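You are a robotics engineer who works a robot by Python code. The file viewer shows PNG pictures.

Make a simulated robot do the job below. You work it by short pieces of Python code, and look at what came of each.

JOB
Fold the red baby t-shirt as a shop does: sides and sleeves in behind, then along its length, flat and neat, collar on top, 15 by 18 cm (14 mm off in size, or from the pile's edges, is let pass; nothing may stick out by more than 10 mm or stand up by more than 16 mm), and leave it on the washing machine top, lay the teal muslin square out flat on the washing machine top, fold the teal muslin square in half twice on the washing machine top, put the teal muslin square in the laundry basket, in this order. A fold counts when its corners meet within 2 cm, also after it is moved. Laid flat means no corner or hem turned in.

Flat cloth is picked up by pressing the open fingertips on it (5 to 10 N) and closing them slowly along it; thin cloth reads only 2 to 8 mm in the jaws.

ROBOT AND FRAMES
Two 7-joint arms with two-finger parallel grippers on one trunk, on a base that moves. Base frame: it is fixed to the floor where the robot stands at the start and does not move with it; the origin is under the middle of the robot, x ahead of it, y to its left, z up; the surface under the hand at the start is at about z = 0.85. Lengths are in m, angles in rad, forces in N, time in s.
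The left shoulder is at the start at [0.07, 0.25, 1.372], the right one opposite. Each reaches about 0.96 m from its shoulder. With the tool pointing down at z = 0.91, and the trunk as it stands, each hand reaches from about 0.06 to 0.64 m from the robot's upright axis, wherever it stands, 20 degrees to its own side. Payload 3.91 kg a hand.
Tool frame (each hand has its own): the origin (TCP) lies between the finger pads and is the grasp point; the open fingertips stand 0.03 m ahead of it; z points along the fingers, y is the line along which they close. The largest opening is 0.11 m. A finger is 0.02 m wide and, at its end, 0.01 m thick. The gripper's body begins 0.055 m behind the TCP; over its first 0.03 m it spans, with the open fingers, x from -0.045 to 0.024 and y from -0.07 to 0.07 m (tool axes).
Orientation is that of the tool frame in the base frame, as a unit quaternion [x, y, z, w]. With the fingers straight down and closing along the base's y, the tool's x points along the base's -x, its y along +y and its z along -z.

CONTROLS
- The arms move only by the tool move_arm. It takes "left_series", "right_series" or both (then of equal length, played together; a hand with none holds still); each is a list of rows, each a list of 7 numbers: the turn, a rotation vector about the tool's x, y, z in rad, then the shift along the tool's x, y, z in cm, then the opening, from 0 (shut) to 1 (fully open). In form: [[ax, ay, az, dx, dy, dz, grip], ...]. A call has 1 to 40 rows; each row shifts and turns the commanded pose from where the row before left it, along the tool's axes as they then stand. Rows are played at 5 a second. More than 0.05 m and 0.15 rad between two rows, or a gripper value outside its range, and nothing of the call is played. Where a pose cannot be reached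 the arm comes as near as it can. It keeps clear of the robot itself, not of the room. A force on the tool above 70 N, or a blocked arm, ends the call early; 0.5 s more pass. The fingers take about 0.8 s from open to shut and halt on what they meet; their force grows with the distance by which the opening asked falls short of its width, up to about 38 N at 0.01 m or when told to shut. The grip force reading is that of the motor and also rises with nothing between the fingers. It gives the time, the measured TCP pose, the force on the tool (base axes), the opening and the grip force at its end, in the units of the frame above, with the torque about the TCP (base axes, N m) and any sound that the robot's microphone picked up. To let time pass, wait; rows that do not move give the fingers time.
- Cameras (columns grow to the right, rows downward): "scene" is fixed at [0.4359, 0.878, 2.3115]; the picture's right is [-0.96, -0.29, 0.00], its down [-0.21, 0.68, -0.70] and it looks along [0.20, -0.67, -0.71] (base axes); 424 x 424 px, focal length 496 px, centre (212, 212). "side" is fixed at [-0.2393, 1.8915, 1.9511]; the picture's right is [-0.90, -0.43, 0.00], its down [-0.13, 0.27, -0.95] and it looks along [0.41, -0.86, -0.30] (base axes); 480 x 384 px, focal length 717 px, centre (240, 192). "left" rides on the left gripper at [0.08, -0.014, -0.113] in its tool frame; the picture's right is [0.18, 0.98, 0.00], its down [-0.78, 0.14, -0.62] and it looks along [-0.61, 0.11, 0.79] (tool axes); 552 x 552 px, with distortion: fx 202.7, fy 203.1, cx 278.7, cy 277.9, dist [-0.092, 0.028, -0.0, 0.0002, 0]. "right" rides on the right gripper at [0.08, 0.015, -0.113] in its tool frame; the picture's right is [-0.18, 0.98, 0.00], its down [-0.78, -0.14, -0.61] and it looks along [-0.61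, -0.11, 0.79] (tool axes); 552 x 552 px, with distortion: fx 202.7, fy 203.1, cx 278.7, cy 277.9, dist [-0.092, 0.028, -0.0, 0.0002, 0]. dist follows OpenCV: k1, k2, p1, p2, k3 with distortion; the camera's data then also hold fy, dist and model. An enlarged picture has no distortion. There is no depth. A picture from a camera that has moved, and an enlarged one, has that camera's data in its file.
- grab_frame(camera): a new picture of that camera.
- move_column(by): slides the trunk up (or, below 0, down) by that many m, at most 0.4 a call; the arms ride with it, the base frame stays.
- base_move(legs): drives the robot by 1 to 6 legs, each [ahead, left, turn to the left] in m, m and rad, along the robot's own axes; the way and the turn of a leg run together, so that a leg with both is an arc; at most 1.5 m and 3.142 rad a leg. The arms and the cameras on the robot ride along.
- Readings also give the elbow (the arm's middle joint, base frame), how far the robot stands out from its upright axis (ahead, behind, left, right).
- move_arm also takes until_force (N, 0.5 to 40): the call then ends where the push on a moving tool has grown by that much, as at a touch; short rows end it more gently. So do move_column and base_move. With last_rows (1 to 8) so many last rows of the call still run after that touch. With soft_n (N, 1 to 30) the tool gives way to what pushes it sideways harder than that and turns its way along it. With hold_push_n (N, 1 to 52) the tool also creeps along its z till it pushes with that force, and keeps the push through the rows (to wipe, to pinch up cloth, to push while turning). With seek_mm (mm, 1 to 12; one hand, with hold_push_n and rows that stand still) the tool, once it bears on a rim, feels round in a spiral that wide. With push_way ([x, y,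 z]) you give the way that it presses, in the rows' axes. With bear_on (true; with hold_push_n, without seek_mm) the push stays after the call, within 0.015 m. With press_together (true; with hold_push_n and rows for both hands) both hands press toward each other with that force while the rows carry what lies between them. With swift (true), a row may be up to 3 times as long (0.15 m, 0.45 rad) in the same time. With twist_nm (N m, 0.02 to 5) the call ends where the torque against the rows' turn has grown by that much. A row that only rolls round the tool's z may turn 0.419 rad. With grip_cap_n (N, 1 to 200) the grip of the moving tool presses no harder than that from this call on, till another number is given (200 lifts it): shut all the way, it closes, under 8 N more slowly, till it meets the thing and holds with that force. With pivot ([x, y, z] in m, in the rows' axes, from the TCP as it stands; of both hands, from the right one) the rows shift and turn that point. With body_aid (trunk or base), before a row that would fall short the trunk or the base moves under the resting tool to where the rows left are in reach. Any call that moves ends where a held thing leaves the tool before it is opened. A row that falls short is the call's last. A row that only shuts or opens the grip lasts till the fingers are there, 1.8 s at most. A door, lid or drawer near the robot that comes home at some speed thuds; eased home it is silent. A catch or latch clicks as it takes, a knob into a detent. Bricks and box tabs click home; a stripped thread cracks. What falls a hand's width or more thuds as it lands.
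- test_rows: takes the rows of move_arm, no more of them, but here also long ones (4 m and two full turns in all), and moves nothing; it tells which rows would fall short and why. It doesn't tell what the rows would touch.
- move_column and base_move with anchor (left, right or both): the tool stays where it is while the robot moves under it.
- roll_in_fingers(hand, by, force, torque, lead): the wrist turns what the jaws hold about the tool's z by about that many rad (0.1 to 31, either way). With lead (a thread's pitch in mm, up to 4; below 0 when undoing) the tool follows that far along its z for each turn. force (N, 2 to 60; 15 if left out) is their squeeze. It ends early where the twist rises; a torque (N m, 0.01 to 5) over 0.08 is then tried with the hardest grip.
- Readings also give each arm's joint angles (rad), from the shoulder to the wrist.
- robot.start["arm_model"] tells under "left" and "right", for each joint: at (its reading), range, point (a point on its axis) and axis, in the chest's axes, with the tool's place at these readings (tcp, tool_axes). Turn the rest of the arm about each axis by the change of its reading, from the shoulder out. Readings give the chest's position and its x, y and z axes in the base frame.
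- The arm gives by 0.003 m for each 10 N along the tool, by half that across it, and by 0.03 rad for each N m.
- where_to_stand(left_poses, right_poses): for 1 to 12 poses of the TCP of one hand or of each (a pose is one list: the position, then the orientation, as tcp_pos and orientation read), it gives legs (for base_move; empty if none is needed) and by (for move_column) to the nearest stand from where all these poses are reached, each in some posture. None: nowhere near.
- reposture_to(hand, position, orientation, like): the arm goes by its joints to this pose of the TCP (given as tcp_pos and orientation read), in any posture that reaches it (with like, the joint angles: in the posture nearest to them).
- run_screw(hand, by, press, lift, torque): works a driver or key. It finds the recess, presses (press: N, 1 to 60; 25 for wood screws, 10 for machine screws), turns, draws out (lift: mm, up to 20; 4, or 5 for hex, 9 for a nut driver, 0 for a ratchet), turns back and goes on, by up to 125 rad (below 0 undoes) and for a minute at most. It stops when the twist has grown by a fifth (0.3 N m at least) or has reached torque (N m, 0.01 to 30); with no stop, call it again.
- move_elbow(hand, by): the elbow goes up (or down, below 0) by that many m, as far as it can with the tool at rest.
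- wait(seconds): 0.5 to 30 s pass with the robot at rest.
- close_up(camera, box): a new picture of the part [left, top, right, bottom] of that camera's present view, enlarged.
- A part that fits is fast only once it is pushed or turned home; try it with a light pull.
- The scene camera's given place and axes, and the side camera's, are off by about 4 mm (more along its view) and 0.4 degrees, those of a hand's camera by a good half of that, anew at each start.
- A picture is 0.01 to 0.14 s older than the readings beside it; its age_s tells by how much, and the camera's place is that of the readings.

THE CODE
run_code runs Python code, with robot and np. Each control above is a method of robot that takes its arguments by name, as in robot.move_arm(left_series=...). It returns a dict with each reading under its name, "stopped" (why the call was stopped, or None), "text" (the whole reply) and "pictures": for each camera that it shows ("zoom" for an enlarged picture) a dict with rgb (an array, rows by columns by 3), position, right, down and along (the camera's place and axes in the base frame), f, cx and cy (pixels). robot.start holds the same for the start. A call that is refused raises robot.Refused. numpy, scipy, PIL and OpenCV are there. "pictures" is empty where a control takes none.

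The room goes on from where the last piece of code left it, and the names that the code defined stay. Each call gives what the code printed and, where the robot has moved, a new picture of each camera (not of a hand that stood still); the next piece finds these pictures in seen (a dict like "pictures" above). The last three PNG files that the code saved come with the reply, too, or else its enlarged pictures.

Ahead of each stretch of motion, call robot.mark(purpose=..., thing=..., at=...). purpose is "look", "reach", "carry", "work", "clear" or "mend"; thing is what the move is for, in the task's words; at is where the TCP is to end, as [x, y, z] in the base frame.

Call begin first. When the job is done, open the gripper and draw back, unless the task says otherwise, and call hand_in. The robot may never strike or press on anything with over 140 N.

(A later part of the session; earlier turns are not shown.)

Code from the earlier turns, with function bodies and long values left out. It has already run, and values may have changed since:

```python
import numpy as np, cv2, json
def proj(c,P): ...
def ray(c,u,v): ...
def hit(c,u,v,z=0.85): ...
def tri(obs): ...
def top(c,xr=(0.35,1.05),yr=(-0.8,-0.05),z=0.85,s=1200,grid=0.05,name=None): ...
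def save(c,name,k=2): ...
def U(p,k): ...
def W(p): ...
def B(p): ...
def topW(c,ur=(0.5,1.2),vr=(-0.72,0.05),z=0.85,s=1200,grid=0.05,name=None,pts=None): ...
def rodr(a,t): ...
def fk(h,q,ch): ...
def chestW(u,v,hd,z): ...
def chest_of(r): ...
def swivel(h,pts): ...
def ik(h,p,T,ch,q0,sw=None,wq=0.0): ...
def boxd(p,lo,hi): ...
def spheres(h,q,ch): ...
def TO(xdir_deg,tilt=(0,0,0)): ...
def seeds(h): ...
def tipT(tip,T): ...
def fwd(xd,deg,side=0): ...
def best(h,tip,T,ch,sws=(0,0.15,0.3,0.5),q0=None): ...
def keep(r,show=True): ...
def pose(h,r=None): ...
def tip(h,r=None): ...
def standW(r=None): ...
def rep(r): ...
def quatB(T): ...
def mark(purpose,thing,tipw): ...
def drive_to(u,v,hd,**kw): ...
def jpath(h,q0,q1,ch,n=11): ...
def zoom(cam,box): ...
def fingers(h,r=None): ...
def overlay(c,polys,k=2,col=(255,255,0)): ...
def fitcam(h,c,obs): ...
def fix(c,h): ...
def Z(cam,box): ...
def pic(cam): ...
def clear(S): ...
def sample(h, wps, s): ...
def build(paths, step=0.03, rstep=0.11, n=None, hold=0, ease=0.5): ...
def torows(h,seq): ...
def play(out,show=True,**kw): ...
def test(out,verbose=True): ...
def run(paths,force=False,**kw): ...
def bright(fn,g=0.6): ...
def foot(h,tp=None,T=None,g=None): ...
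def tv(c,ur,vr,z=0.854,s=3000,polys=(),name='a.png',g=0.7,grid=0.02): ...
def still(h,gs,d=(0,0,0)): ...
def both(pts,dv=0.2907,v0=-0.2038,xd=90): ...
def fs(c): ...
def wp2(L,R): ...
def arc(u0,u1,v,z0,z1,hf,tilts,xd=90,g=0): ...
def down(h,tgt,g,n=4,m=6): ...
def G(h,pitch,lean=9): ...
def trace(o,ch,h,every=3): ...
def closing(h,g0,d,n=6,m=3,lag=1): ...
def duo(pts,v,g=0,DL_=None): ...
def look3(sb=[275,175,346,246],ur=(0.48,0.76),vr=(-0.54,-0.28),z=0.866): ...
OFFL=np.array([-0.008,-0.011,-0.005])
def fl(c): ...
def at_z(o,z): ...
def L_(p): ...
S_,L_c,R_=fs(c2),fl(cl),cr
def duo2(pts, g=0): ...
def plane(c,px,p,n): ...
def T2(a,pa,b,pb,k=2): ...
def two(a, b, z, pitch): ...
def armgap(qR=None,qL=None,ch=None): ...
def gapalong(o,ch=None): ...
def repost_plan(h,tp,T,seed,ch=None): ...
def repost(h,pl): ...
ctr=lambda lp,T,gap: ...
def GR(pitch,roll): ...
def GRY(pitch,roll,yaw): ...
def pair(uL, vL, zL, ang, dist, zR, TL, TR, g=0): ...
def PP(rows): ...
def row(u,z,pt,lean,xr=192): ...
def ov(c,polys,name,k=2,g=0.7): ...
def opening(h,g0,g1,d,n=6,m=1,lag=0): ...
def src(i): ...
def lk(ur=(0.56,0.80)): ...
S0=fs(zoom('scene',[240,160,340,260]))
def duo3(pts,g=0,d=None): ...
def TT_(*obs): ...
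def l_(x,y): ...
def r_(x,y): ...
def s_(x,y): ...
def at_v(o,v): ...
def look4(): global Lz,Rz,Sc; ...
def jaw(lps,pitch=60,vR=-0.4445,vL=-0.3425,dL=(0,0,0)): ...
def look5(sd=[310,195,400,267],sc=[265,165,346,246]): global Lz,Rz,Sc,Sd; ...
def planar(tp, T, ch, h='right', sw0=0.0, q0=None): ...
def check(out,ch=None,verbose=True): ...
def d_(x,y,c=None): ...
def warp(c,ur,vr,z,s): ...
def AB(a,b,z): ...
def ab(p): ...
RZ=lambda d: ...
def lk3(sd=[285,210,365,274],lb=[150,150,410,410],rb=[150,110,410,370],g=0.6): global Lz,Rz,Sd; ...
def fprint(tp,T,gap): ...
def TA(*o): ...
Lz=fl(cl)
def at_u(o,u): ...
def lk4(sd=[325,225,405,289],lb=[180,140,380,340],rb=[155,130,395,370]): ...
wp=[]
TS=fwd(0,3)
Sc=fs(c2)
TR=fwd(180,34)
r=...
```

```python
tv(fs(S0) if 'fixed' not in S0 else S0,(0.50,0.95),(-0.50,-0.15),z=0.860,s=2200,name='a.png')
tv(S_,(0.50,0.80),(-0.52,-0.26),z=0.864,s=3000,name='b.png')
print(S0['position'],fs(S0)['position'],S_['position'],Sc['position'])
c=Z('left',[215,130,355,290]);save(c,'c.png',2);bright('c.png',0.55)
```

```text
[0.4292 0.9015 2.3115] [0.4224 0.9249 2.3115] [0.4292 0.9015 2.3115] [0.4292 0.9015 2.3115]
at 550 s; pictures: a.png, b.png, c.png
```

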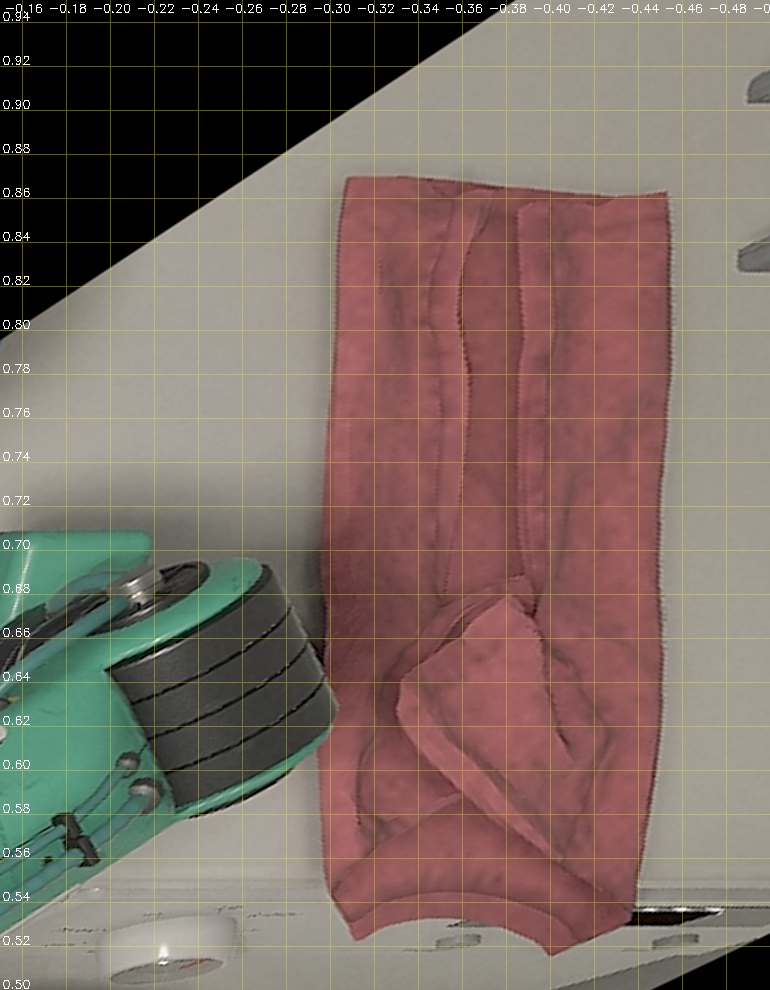

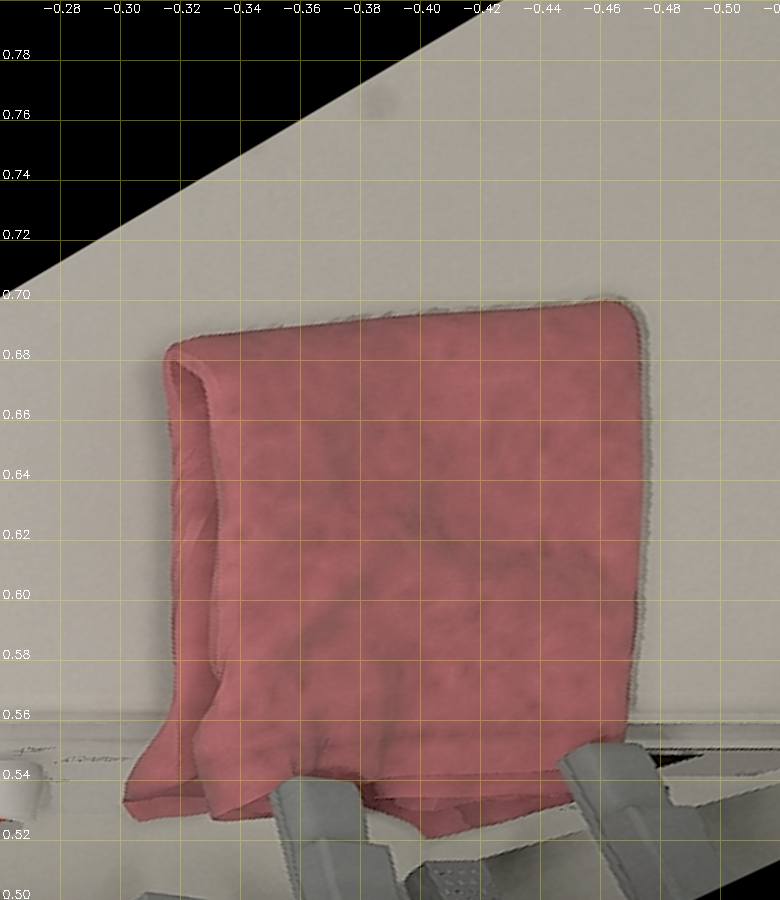

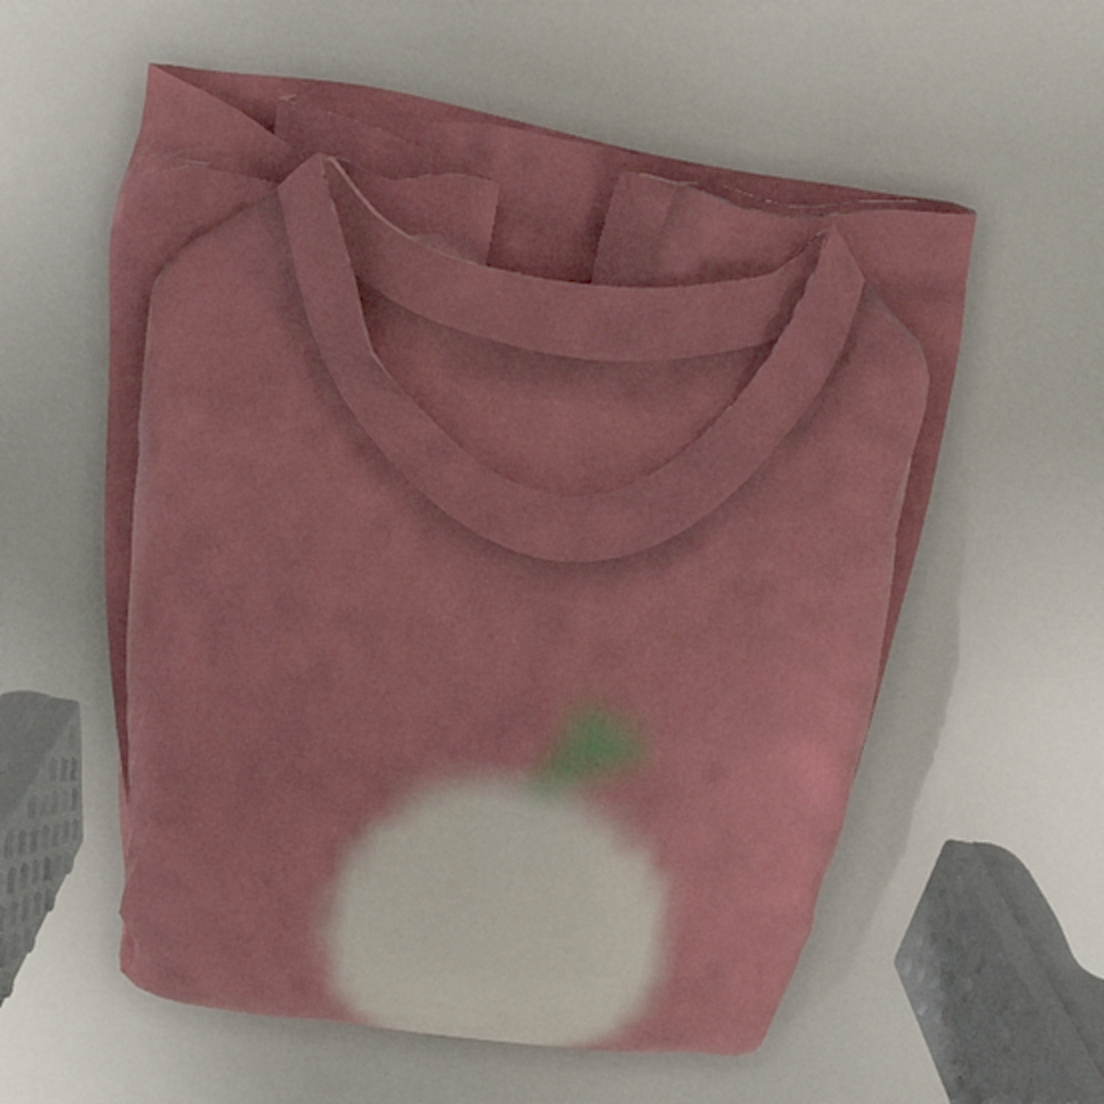

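```python
mark('work','red baby t-shirt',(0.639,-0.421,0.861))
r=keep(robot.move_elbow(hand='left',by=-0.04))
TS=fwd(0,5);TR=fwd(180,42)
r=run({'left':[(L_((0.790,-0.421,0.90)),TS,0.106),(L_((0.793,-0.421,0.8612)),TS,0.106)],'right':[((0.56,-0.431,0.92),fwd(180,39),0.098),((0.532,-0.431,0.905),TR,0.098)]},step=0.014,hold=1)
if r is not None and r['stopped'] is None and r['left_force'][2]<12 if 'left_force' in r else True:
    pass
print([k for k in r if 'left' in k])
```

```text
t 551.0 stopped None stand [ 0.2101 -0.2248  0.0236  1.3673]
  left tip [ 0.7226 -0.4317  0.9673] z [ 0.24  0.01 -0.97] x [0.97 0.   0.24] F [ 0.3  0.4 -0.3] gap 0.1067 gf 0.1
     q [ 0.88 -0.24 -1.3   1.31  0.55 -1.7  -1.82] elb [ 0.573 -0.078  1.127] sw 0.82 {'basket': 0.075}
  right tip [ 0.6054 -0.4314  0.9292] z [ 0.56  0.   -0.83] x [-0.83 -0.01 -0.56] F [ 0.1 -0.8 -0.3] gap 0.0963 gf 0.1
     q [-0.44  0.01 -0.13  2.38 -0.12 -1.35  0.12] elb [ 0.131 -0.478  0.998] sw -0.07 {'wall': 0.072}
 chk left 13 err 0.0000 marg [2.04 0.02 1.28 0.67 2.2  0.33 0.88] end sw 0.80 {}
 chk right 13 err 0.0000 marg [0.38 0.42 2.42 0.1  2.66 0.67 2.82] end sw -0.24 {'wall': 0.063}
t 554.1 stopped None stand [ 0.2101 -0.2248  0.0236  1.3678]
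  left tip [ 0.785  -0.4324  0.8575] z [ 0.09 -0.   -1.  ] x [ 1.   -0.    0.09] F [-0.8  0.5  3.3] gap 0.1067 gf 0.1
     q [ 0.97 -0.35 -1.45  0.74  0.87 -1.33 -2.04] elb [ 0.582 -0.119  1.163] sw 1.06 {'top': 0.078}
  right tip [ 0.5313 -0.4302  0.9061] z [ 0.67 -0.   -0.74] x [-0.74 -0.   -0.67] F [-0.1 -0.8  0.1] gap 0.0963 gf 0.0
     q [-0.78  0.03 -0.16  2.4  -0.22 -0.9   0.2 ] elb [ 0.017 -0.488  1.07 ] sw -0.26 {'wall': 0.062}
['left_tcp_pos', 'left_orientation', 'left_wrist_force', 'left_moment', 'left_finger_gap', 'left_grip_force', 'left_joint angles', 'left_elbow', "left joints allow a turn about the tool's z of", 'trunk travel left (down, up)']
at 554 s; pictures: scene, right, left, side
```

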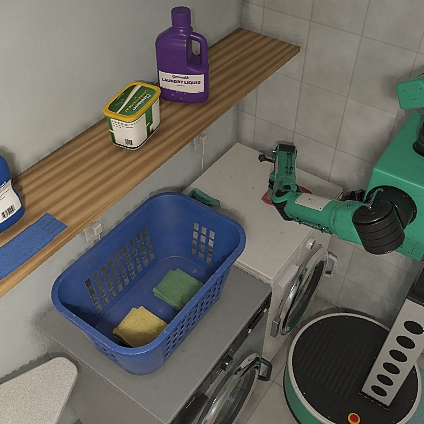

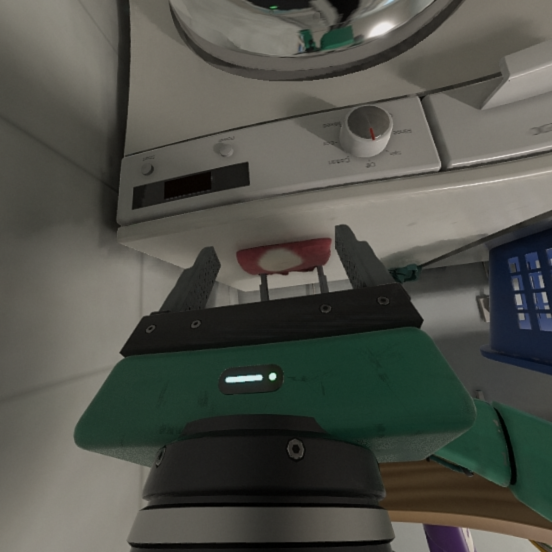

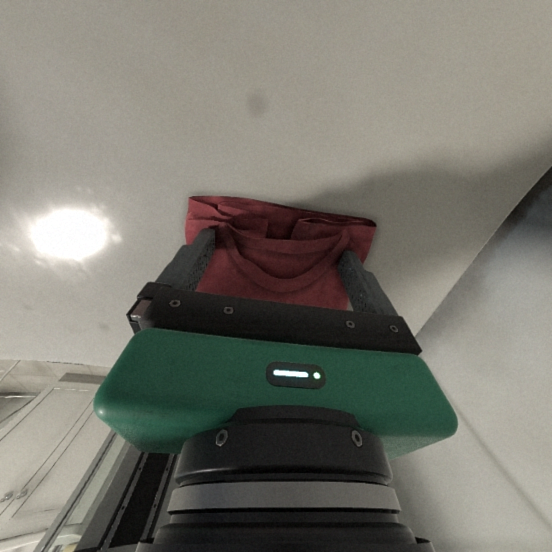

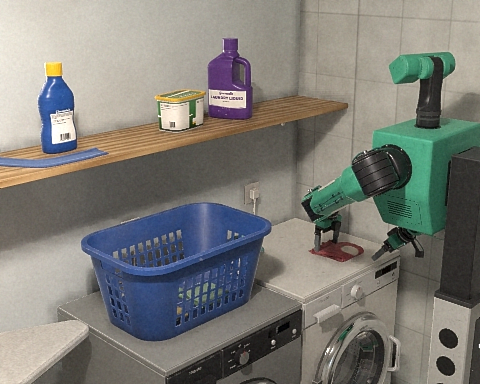

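```python
pl={'left':[(L_((0.638,-0.421,0.8612)),TS,0.106)]}
o=build(pl,step=0.016);ok=check(o)
r=run(pl,step=0.016)
if r is not None and r['stopped'] is None:
    mark('work','red baby t-shirt',(0.551,-0.431,0.831))
    r=run({'right':[((0.523,-0.431,0.865),TR,0.098),((0.527,-0.431,0.842),TR,0.098),((0.5512,-0.431,0.831),TR,0.098)]},step=0.008,hold=3)
lk4(sd=[325,225,405,289],lb=[180,150,380,350])
```

```text
chk left 12 err 0.0000 marg [1.99 0.06 1.   0.71 2.   0.5  0.98] end sw 0.99 {}
 chk left 12 err 0.0000 marg [1.99 0.06 1.   0.71 2.   0.5  0.98] end sw 0.99 {}
t 556.9 stopped None stand [ 0.2101 -0.2248  0.0236  1.3685]
  left tip [ 0.6301 -0.4329  0.8569] z [ 0.09 -0.   -1.  ] x [ 1.   -0.    0.09] F [1.  0.8 5.2] gap 0.1067 gf 0.0
     q [ 0.84 -0.2  -1.57  1.28  0.76 -1.5  -1.65] elb [ 0.564 -0.065  1.111] sw 1.00 {'basket': 0.071, 'top': 0.077}
  right tip [ 0.5316 -0.4302  0.906 ] z [ 0.67 -0.   -0.74] x [-0.74 -0.   -0.67] F [ 0.1 -0.8  0. ] gap 0.0963 gf 0.0
     q [-0.78  0.03 -0.16  2.4  -0.22 -0.9   0.2 ] elb [ 0.018 -0.488  1.07 ] sw -0.26 {'wall': 0.062}
 chk right 17 err 0.0000 marg [0.36 0.44 2.41 0.13 2.64 1.11 2.77] end sw -0.18 {'wall': 0.06, 'top': 0.067}
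t 561.5 stopped None stand [ 0.2101 -0.2248  0.0236  1.3684]
  left tip [ 0.6297 -0.433   0.857 ] z [ 0.08 -0.   -1.  ] x [ 1.   -0.    0.08] F [0.8 0.6 5.1] gap 0.1067 gf 0.0
     q [ 0.84 -0.2  -1.57  1.28  0.76 -1.5  -1.65] elb [ 0.563 -0.065  1.111] sw 1.00 {'basket': 0.072, 'top': 0.077}
  right tip [ 0.5506 -0.4312  0.8311] z [ 0.67  0.   -0.75] x [-0.75 -0.   -0.67] F [-1.3 -1.3 -0.1] gap 0.0989 gf 0.1
     q [-0.7   0.04 -0.13  2.18 -0.21 -0.76  0.22] elb [ 0.041 -0.49   1.051] sw -0.18 {'wall': 0.061, 'top': 0.069}
at 562 s; pictures: scene, right, left, side, a.png, c.png
```

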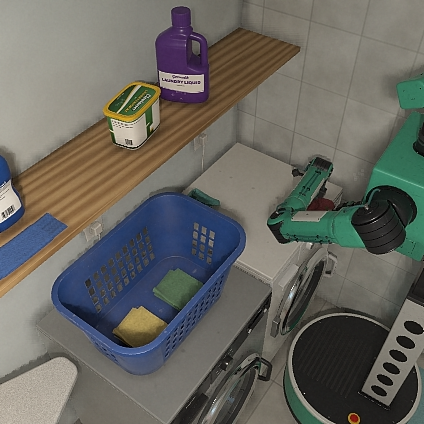

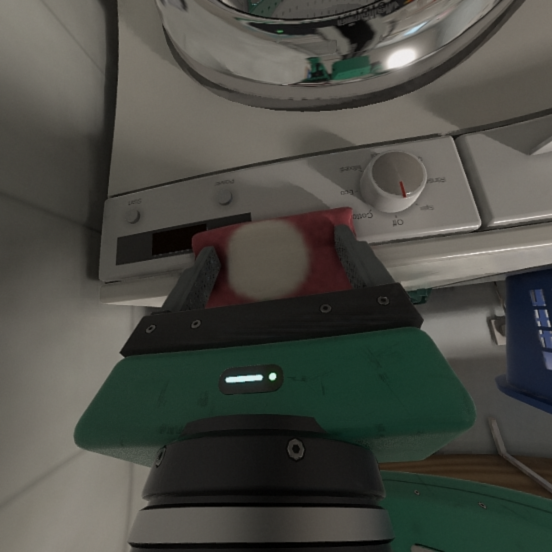

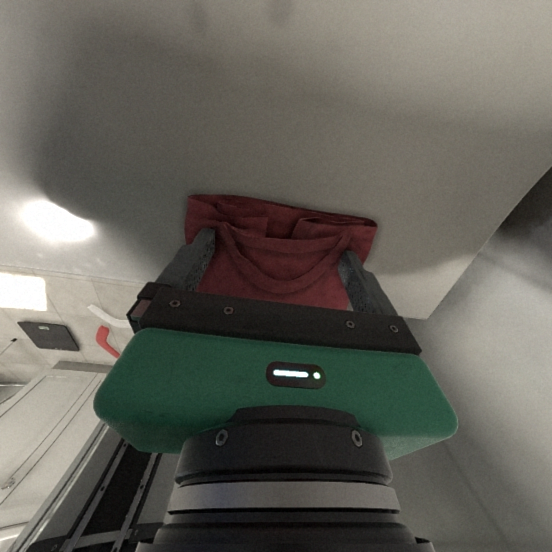

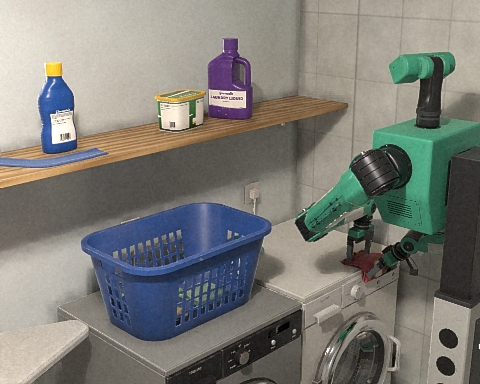

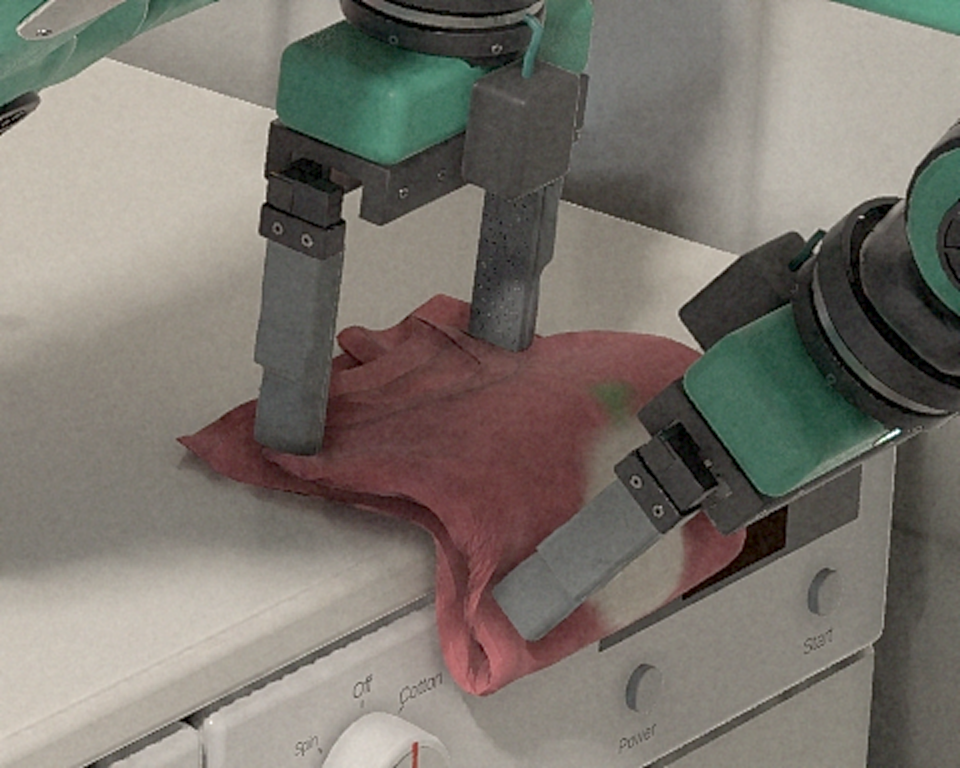

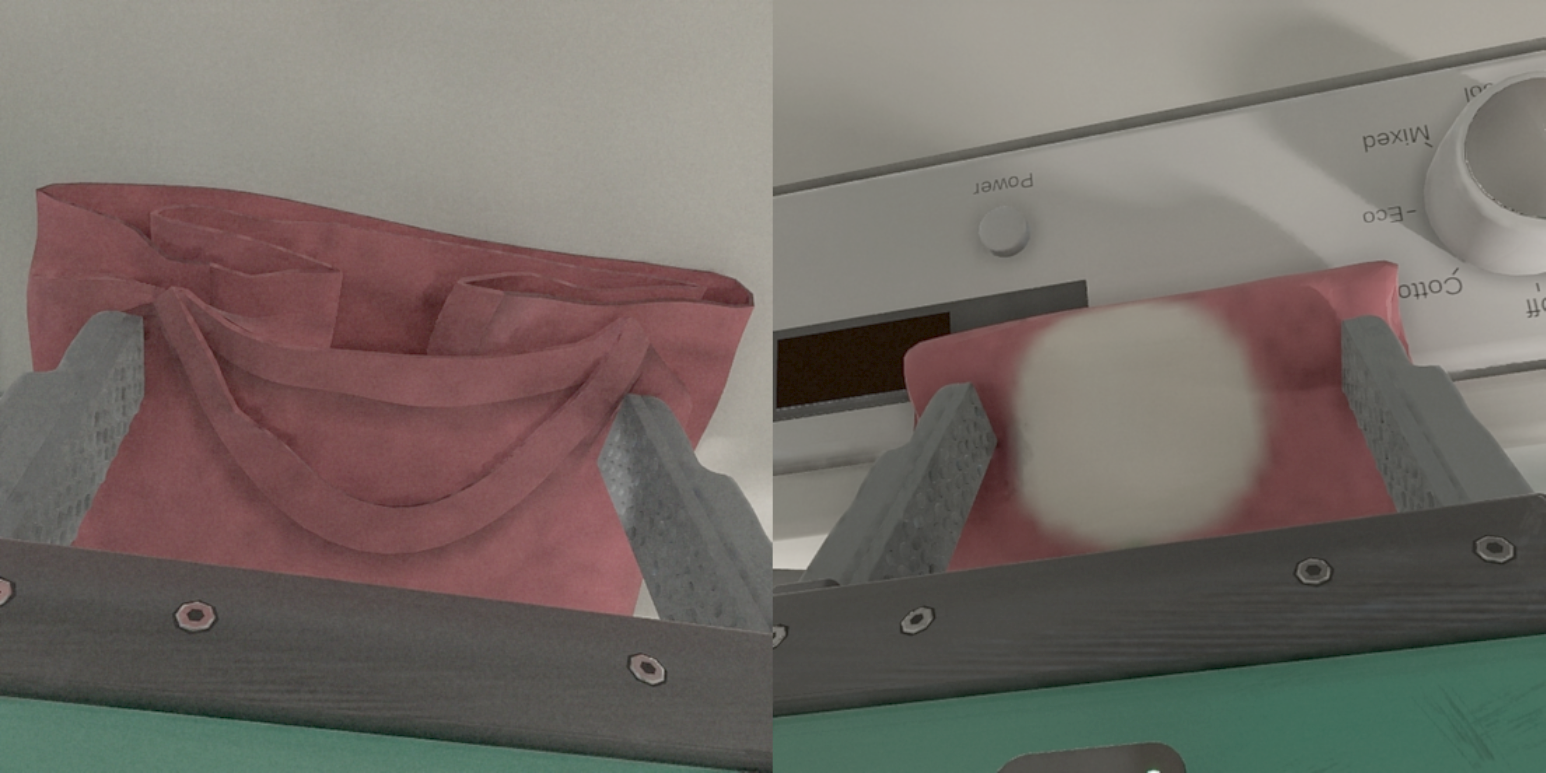

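```python
t0=tip('left')+[0,0,-0.0008]
wp2=[(np.array([0.552,0.832]),0.003)]+[(c+[0.0005,-0.0005],s) for c,s in wp[:-1]]+[(wp[-1][0]+[0.01,-0.0015],wp[-1][1]+0.016)]
pl={'right':[((c[0],-0.431,c[1]),TR,0.098) for c,s in wp2],'left':[(t0+[s-0.003,0,0],TS,0.106) for c,s in wp2]}
mark('work','red baby t-shirt',(wp2[-1][0][0],-0.431,wp2[-1][0][1]))
r=run(pl,step=0.005,ease=0.2,hold=2)
lk4(sd=[320,220,400,284],lb=[180,150,380,350])
```

```text
chk right 23 err 0.0000 marg [0.45 0.44 2.43 0.26 2.65 1.04 2.78] end sw -0.06 {'wall': 0.06, 'top': 0.068}
 chk left 23 err 0.0000 marg [2.   0.14 0.99 1.   2.04 0.51 1.17] end sw 1.04 {}
t 567.3 stopped None stand [ 0.2101 -0.2248  0.0236  1.3685]
  left tip [ 0.7082 -0.4329  0.8566] z [ 0.09  0.   -1.  ] x [1.   0.01 0.09] F [-1.   1.   6.1] gap 0.1067 gf 0.0
     q [ 0.91 -0.25 -1.51  1.05  0.81 -1.43 -1.82] elb [ 0.576 -0.083  1.134] sw 1.03 {'basket': 0.079, 'top': 0.077}
  right tip [ 0.6136 -0.4315  0.8717] z [ 0.67 -0.   -0.74] x [-0.74  0.   -0.67] F [ 0.3 -1.1  1.9] gap 0.0983 gf 0.0
     q [-0.53  0.03 -0.13  2.22 -0.17 -0.96  0.19] elb [ 0.099 -0.486  1.014] sw -0.08 {'wall': 0.064, 'top': 0.073}
at 567 s; pictures: scene, right, left, side, a.png, c.png
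```

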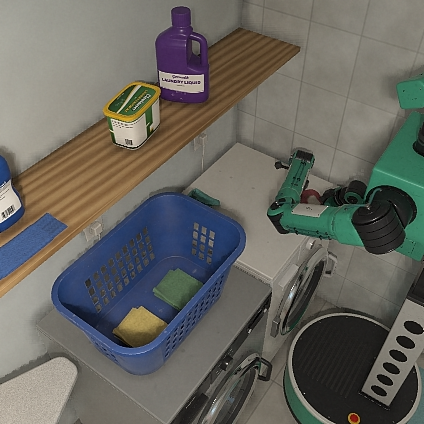

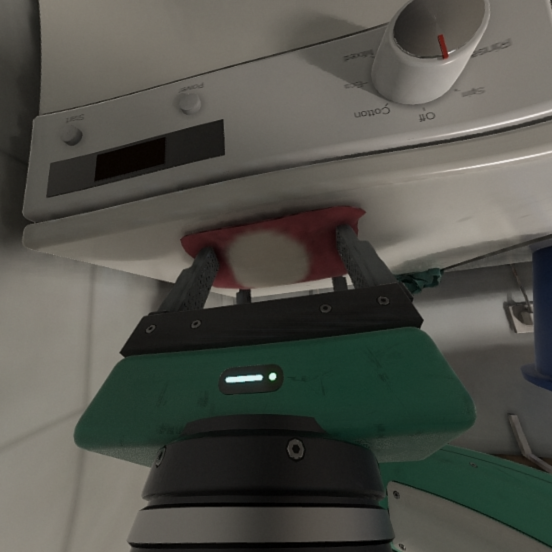

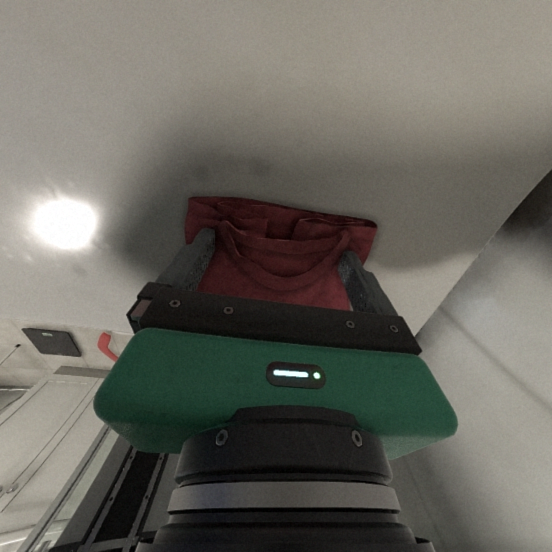

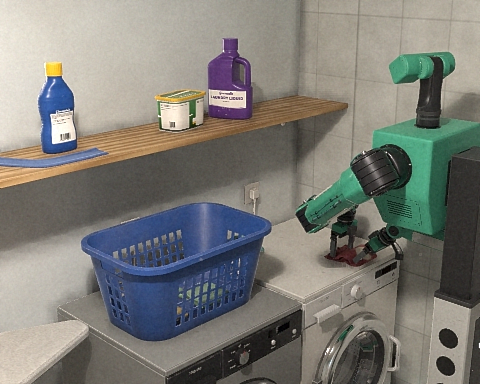

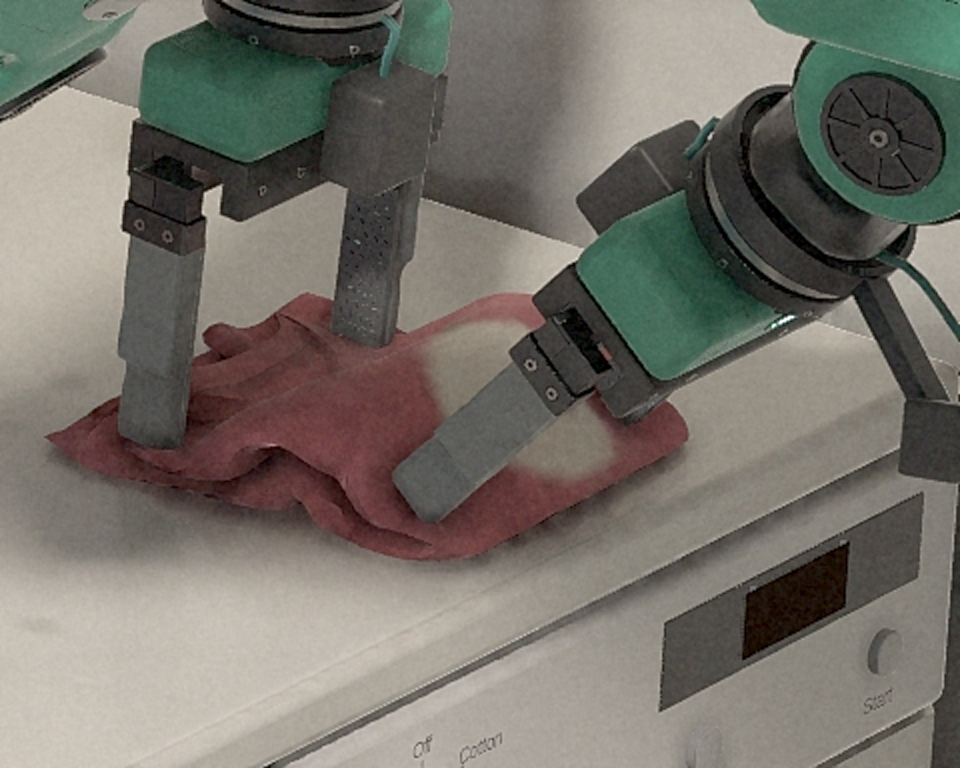

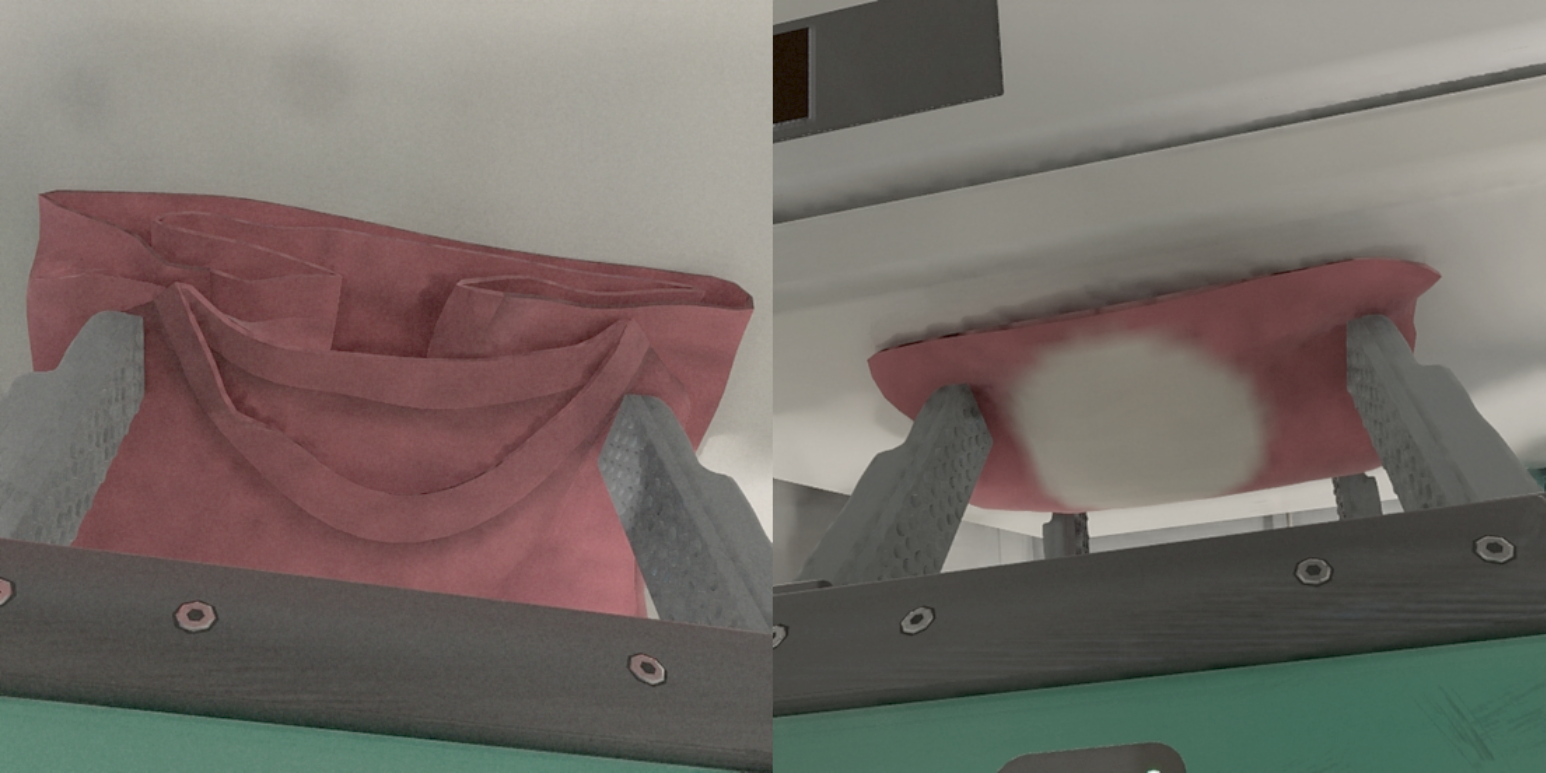

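```python
mark('work','red baby t-shirt',(0.745,-0.421,0.864))
t1=tip('right')+[0,0,-0.0016];a=tip('left')-OFFL;print(a)
r=run({'right':[(t1,TR,0.098)]*3,'left':[(L_((0.726,-0.421,0.8618)),TS,0.106),(L_((0.731,-0.421,0.8640)),fwd(0,4),0.106),(L_((0.745,-0.421,0.8642)),fwd(0,3),0.106)]},step=0.0035,hold=2)
lk4(sd=[318,220,398,284],lb=[180,150,380,350])
tv(Lz,(0.67,0.82),(-0.52,-0.33),z=0.864,s=5000,name='b.png')
```

```text
[ 0.7162 -0.4219  0.8616]
 chk right 13 err 0.0000 marg [0.63 0.44 2.44 0.31 2.7  1.05 2.81] end sw -0.06 {'wall': 0.061, 'top': 0.069}
 chk left 13 err 0.0000 marg [2.03 0.11 1.06 0.87 1.99 0.59 1.07] end sw 1.03 {}
t 570.0 stopped None stand [ 0.2101 -0.2248  0.0236  1.3683]
  left tip [ 0.7374 -0.4307  0.858 ] z [ 0.06 -0.   -1.  ] x [ 1.   -0.01  0.06] F [-0.2  0.5  0.4] gap 0.1067 gf 0.1
     q [ 0.93 -0.28 -1.48  0.94  0.86 -1.4  -1.93] elb [ 0.58  -0.094  1.145] sw 1.04 {'top': 0.079}
  right tip [ 0.6135 -0.4313  0.8712] z [ 0.67 -0.   -0.74] x [-0.74  0.   -0.67] F [ 0.2 -1.1  3.2] gap 0.0983 gf 0.1
     q [-0.53  0.03 -0.13  2.21 -0.17 -0.95  0.19] elb [ 0.098 -0.487  1.014] sw -0.08 {'wall': 0.064, 'top': 0.072}
at 570 s; pictures: scene, left, side, a.png, c.png, b.png
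```

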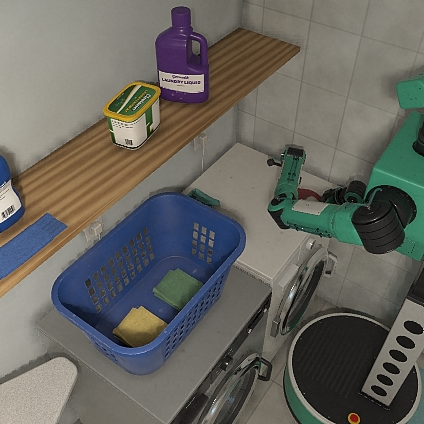

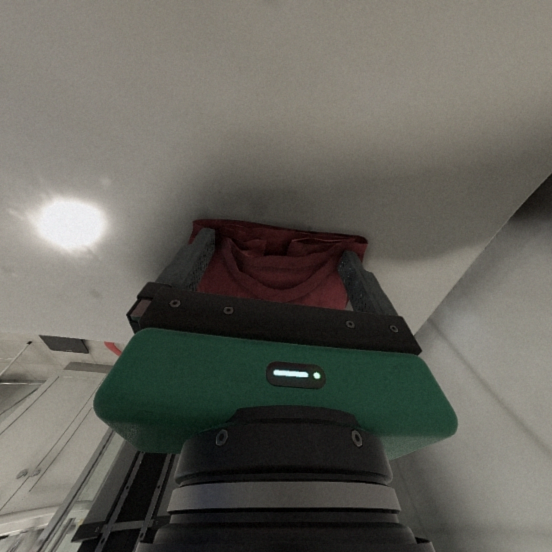

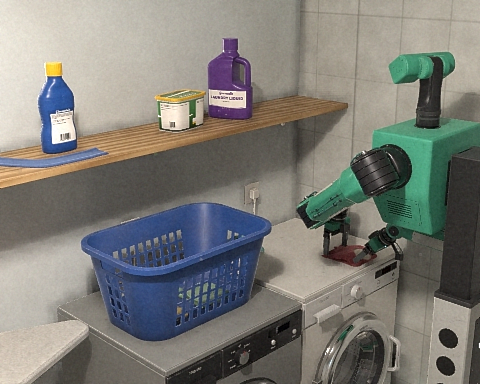

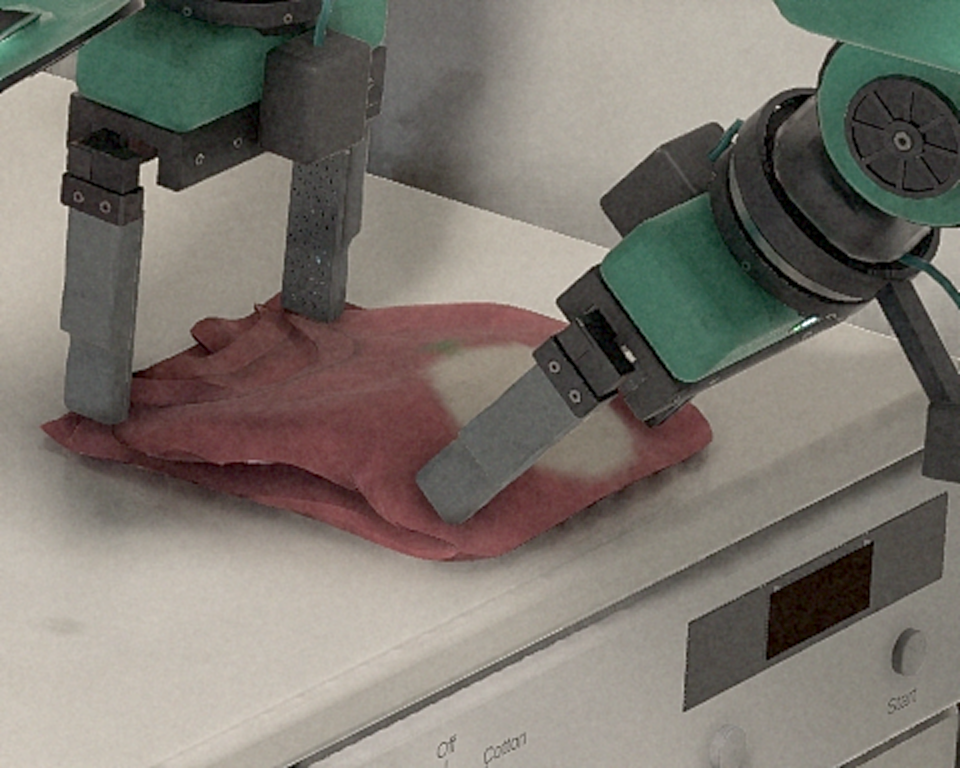

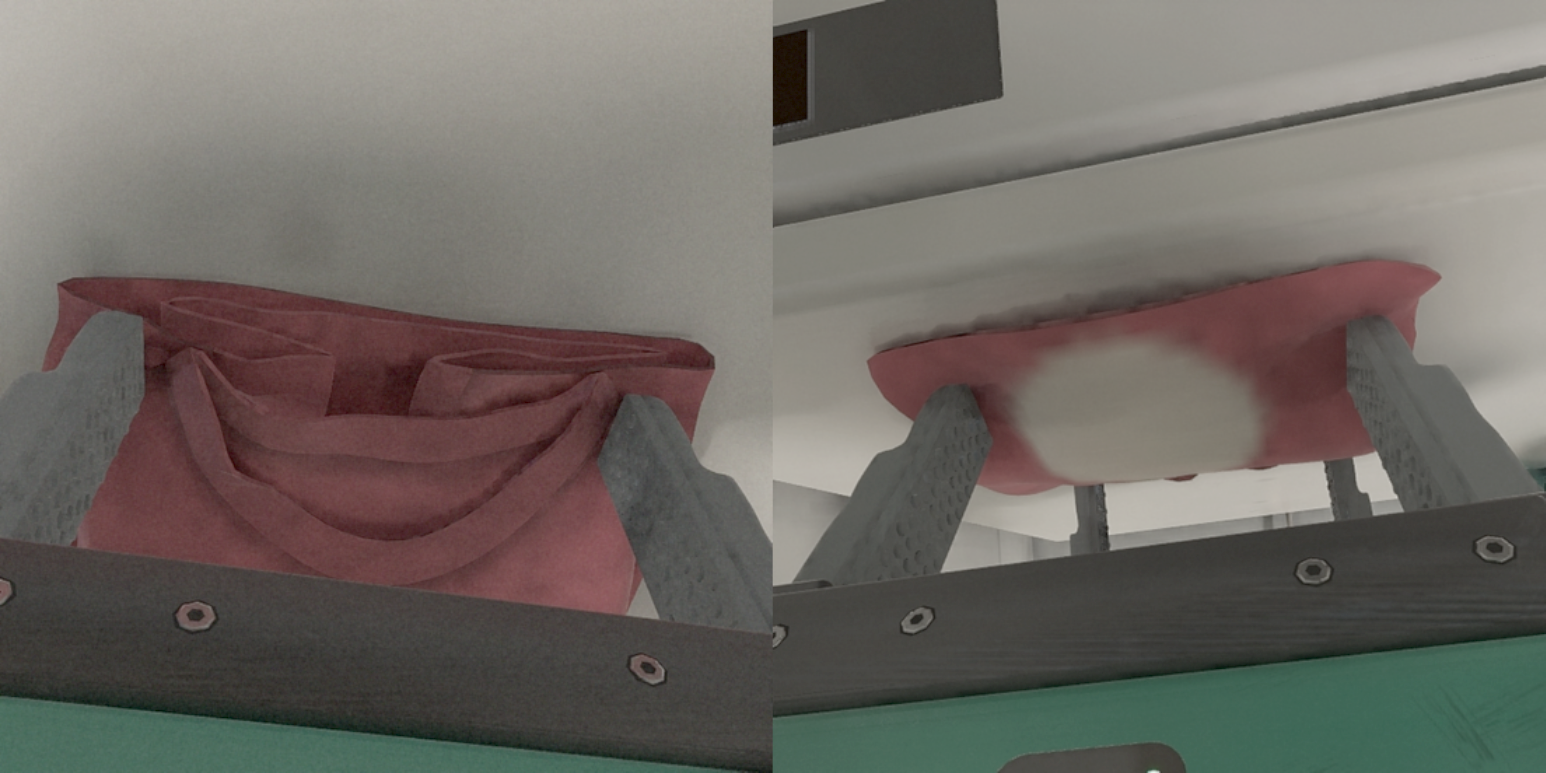

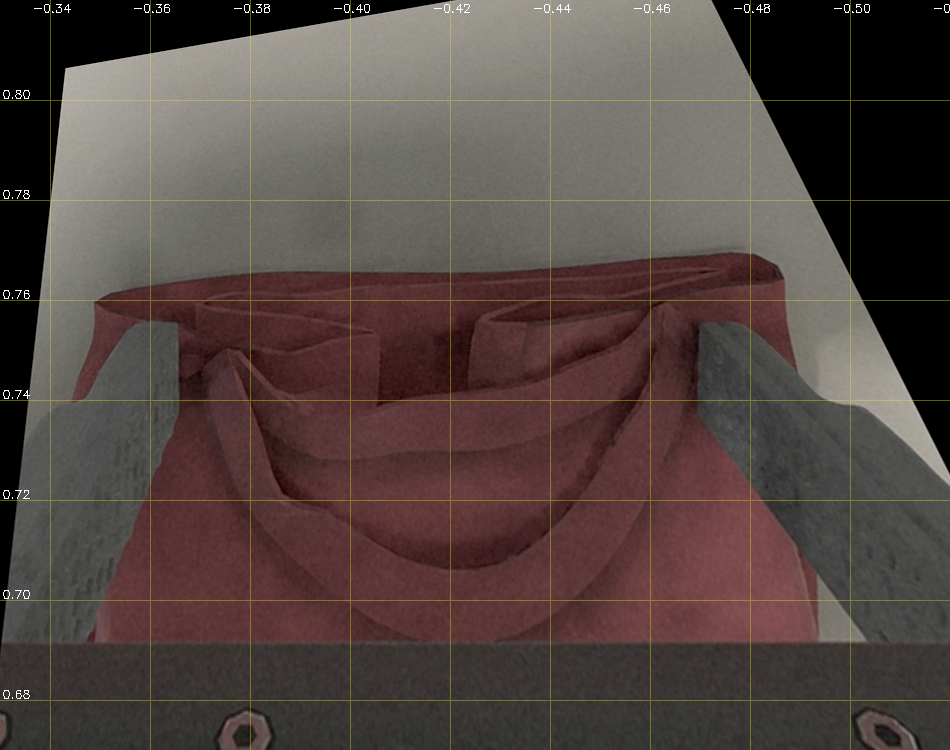

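```python
mark('work','red baby t-shirt',(0.70,-0.423,0.871))
TS=fwd(0,4)
r=run({'left':[(L_((0.745,-0.421,0.885)),TS,0.106),(L_((0.675,-0.423,0.900)),TS,0.106),(L_((0.660,-0.424,0.886)),TS,0.106),(L_((0.672,-0.424,0.875)),TS,0.106),(L_((0.700,-0.423,0.8705)),TS,0.106)]},step=0.009,hold=1)
lk4(sd=[318,220,398,284],lb=[180,120,380,320])
tv(Lz,(0.67,0.82),(-0.52,-0.33),z=0.864,s=5000,name='b.png')
```

```text
chk left 23 err 0.0000 marg [2.01 0.12 1.04 0.9  2.   0.46 1.07] end sw 1.02 {'basket': 0.067}
t 574.8 stopped None stand [ 0.2101 -0.2248  0.0236  1.3683]
  left tip [ 0.6925 -0.4353  0.8652] z [ 0.06  0.   -1.  ] x [1.   0.   0.06] F [-0.4  0.9  0.2] gap 0.1067 gf 0.0
     q [ 0.9  -0.25 -1.5   1.1   0.82 -1.47 -1.8 ] elb [ 0.575 -0.082  1.132] sw 1.01 {'basket': 0.078}
  right tip [ 0.6136 -0.4314  0.8712] z [ 0.67 -0.   -0.74] x [-0.74  0.   -0.67] F [ 0.2 -0.9  3.4] gap 0.0983 gf 0.0
     q [-0.53  0.03 -0.13  2.21 -0.17 -0.95  0.19] elb [ 0.098 -0.487  1.014] sw -0.08 {'wall': 0.063, 'top': 0.072}
at 575 s; pictures: scene, left, side, a.png, c.png, b.png
```

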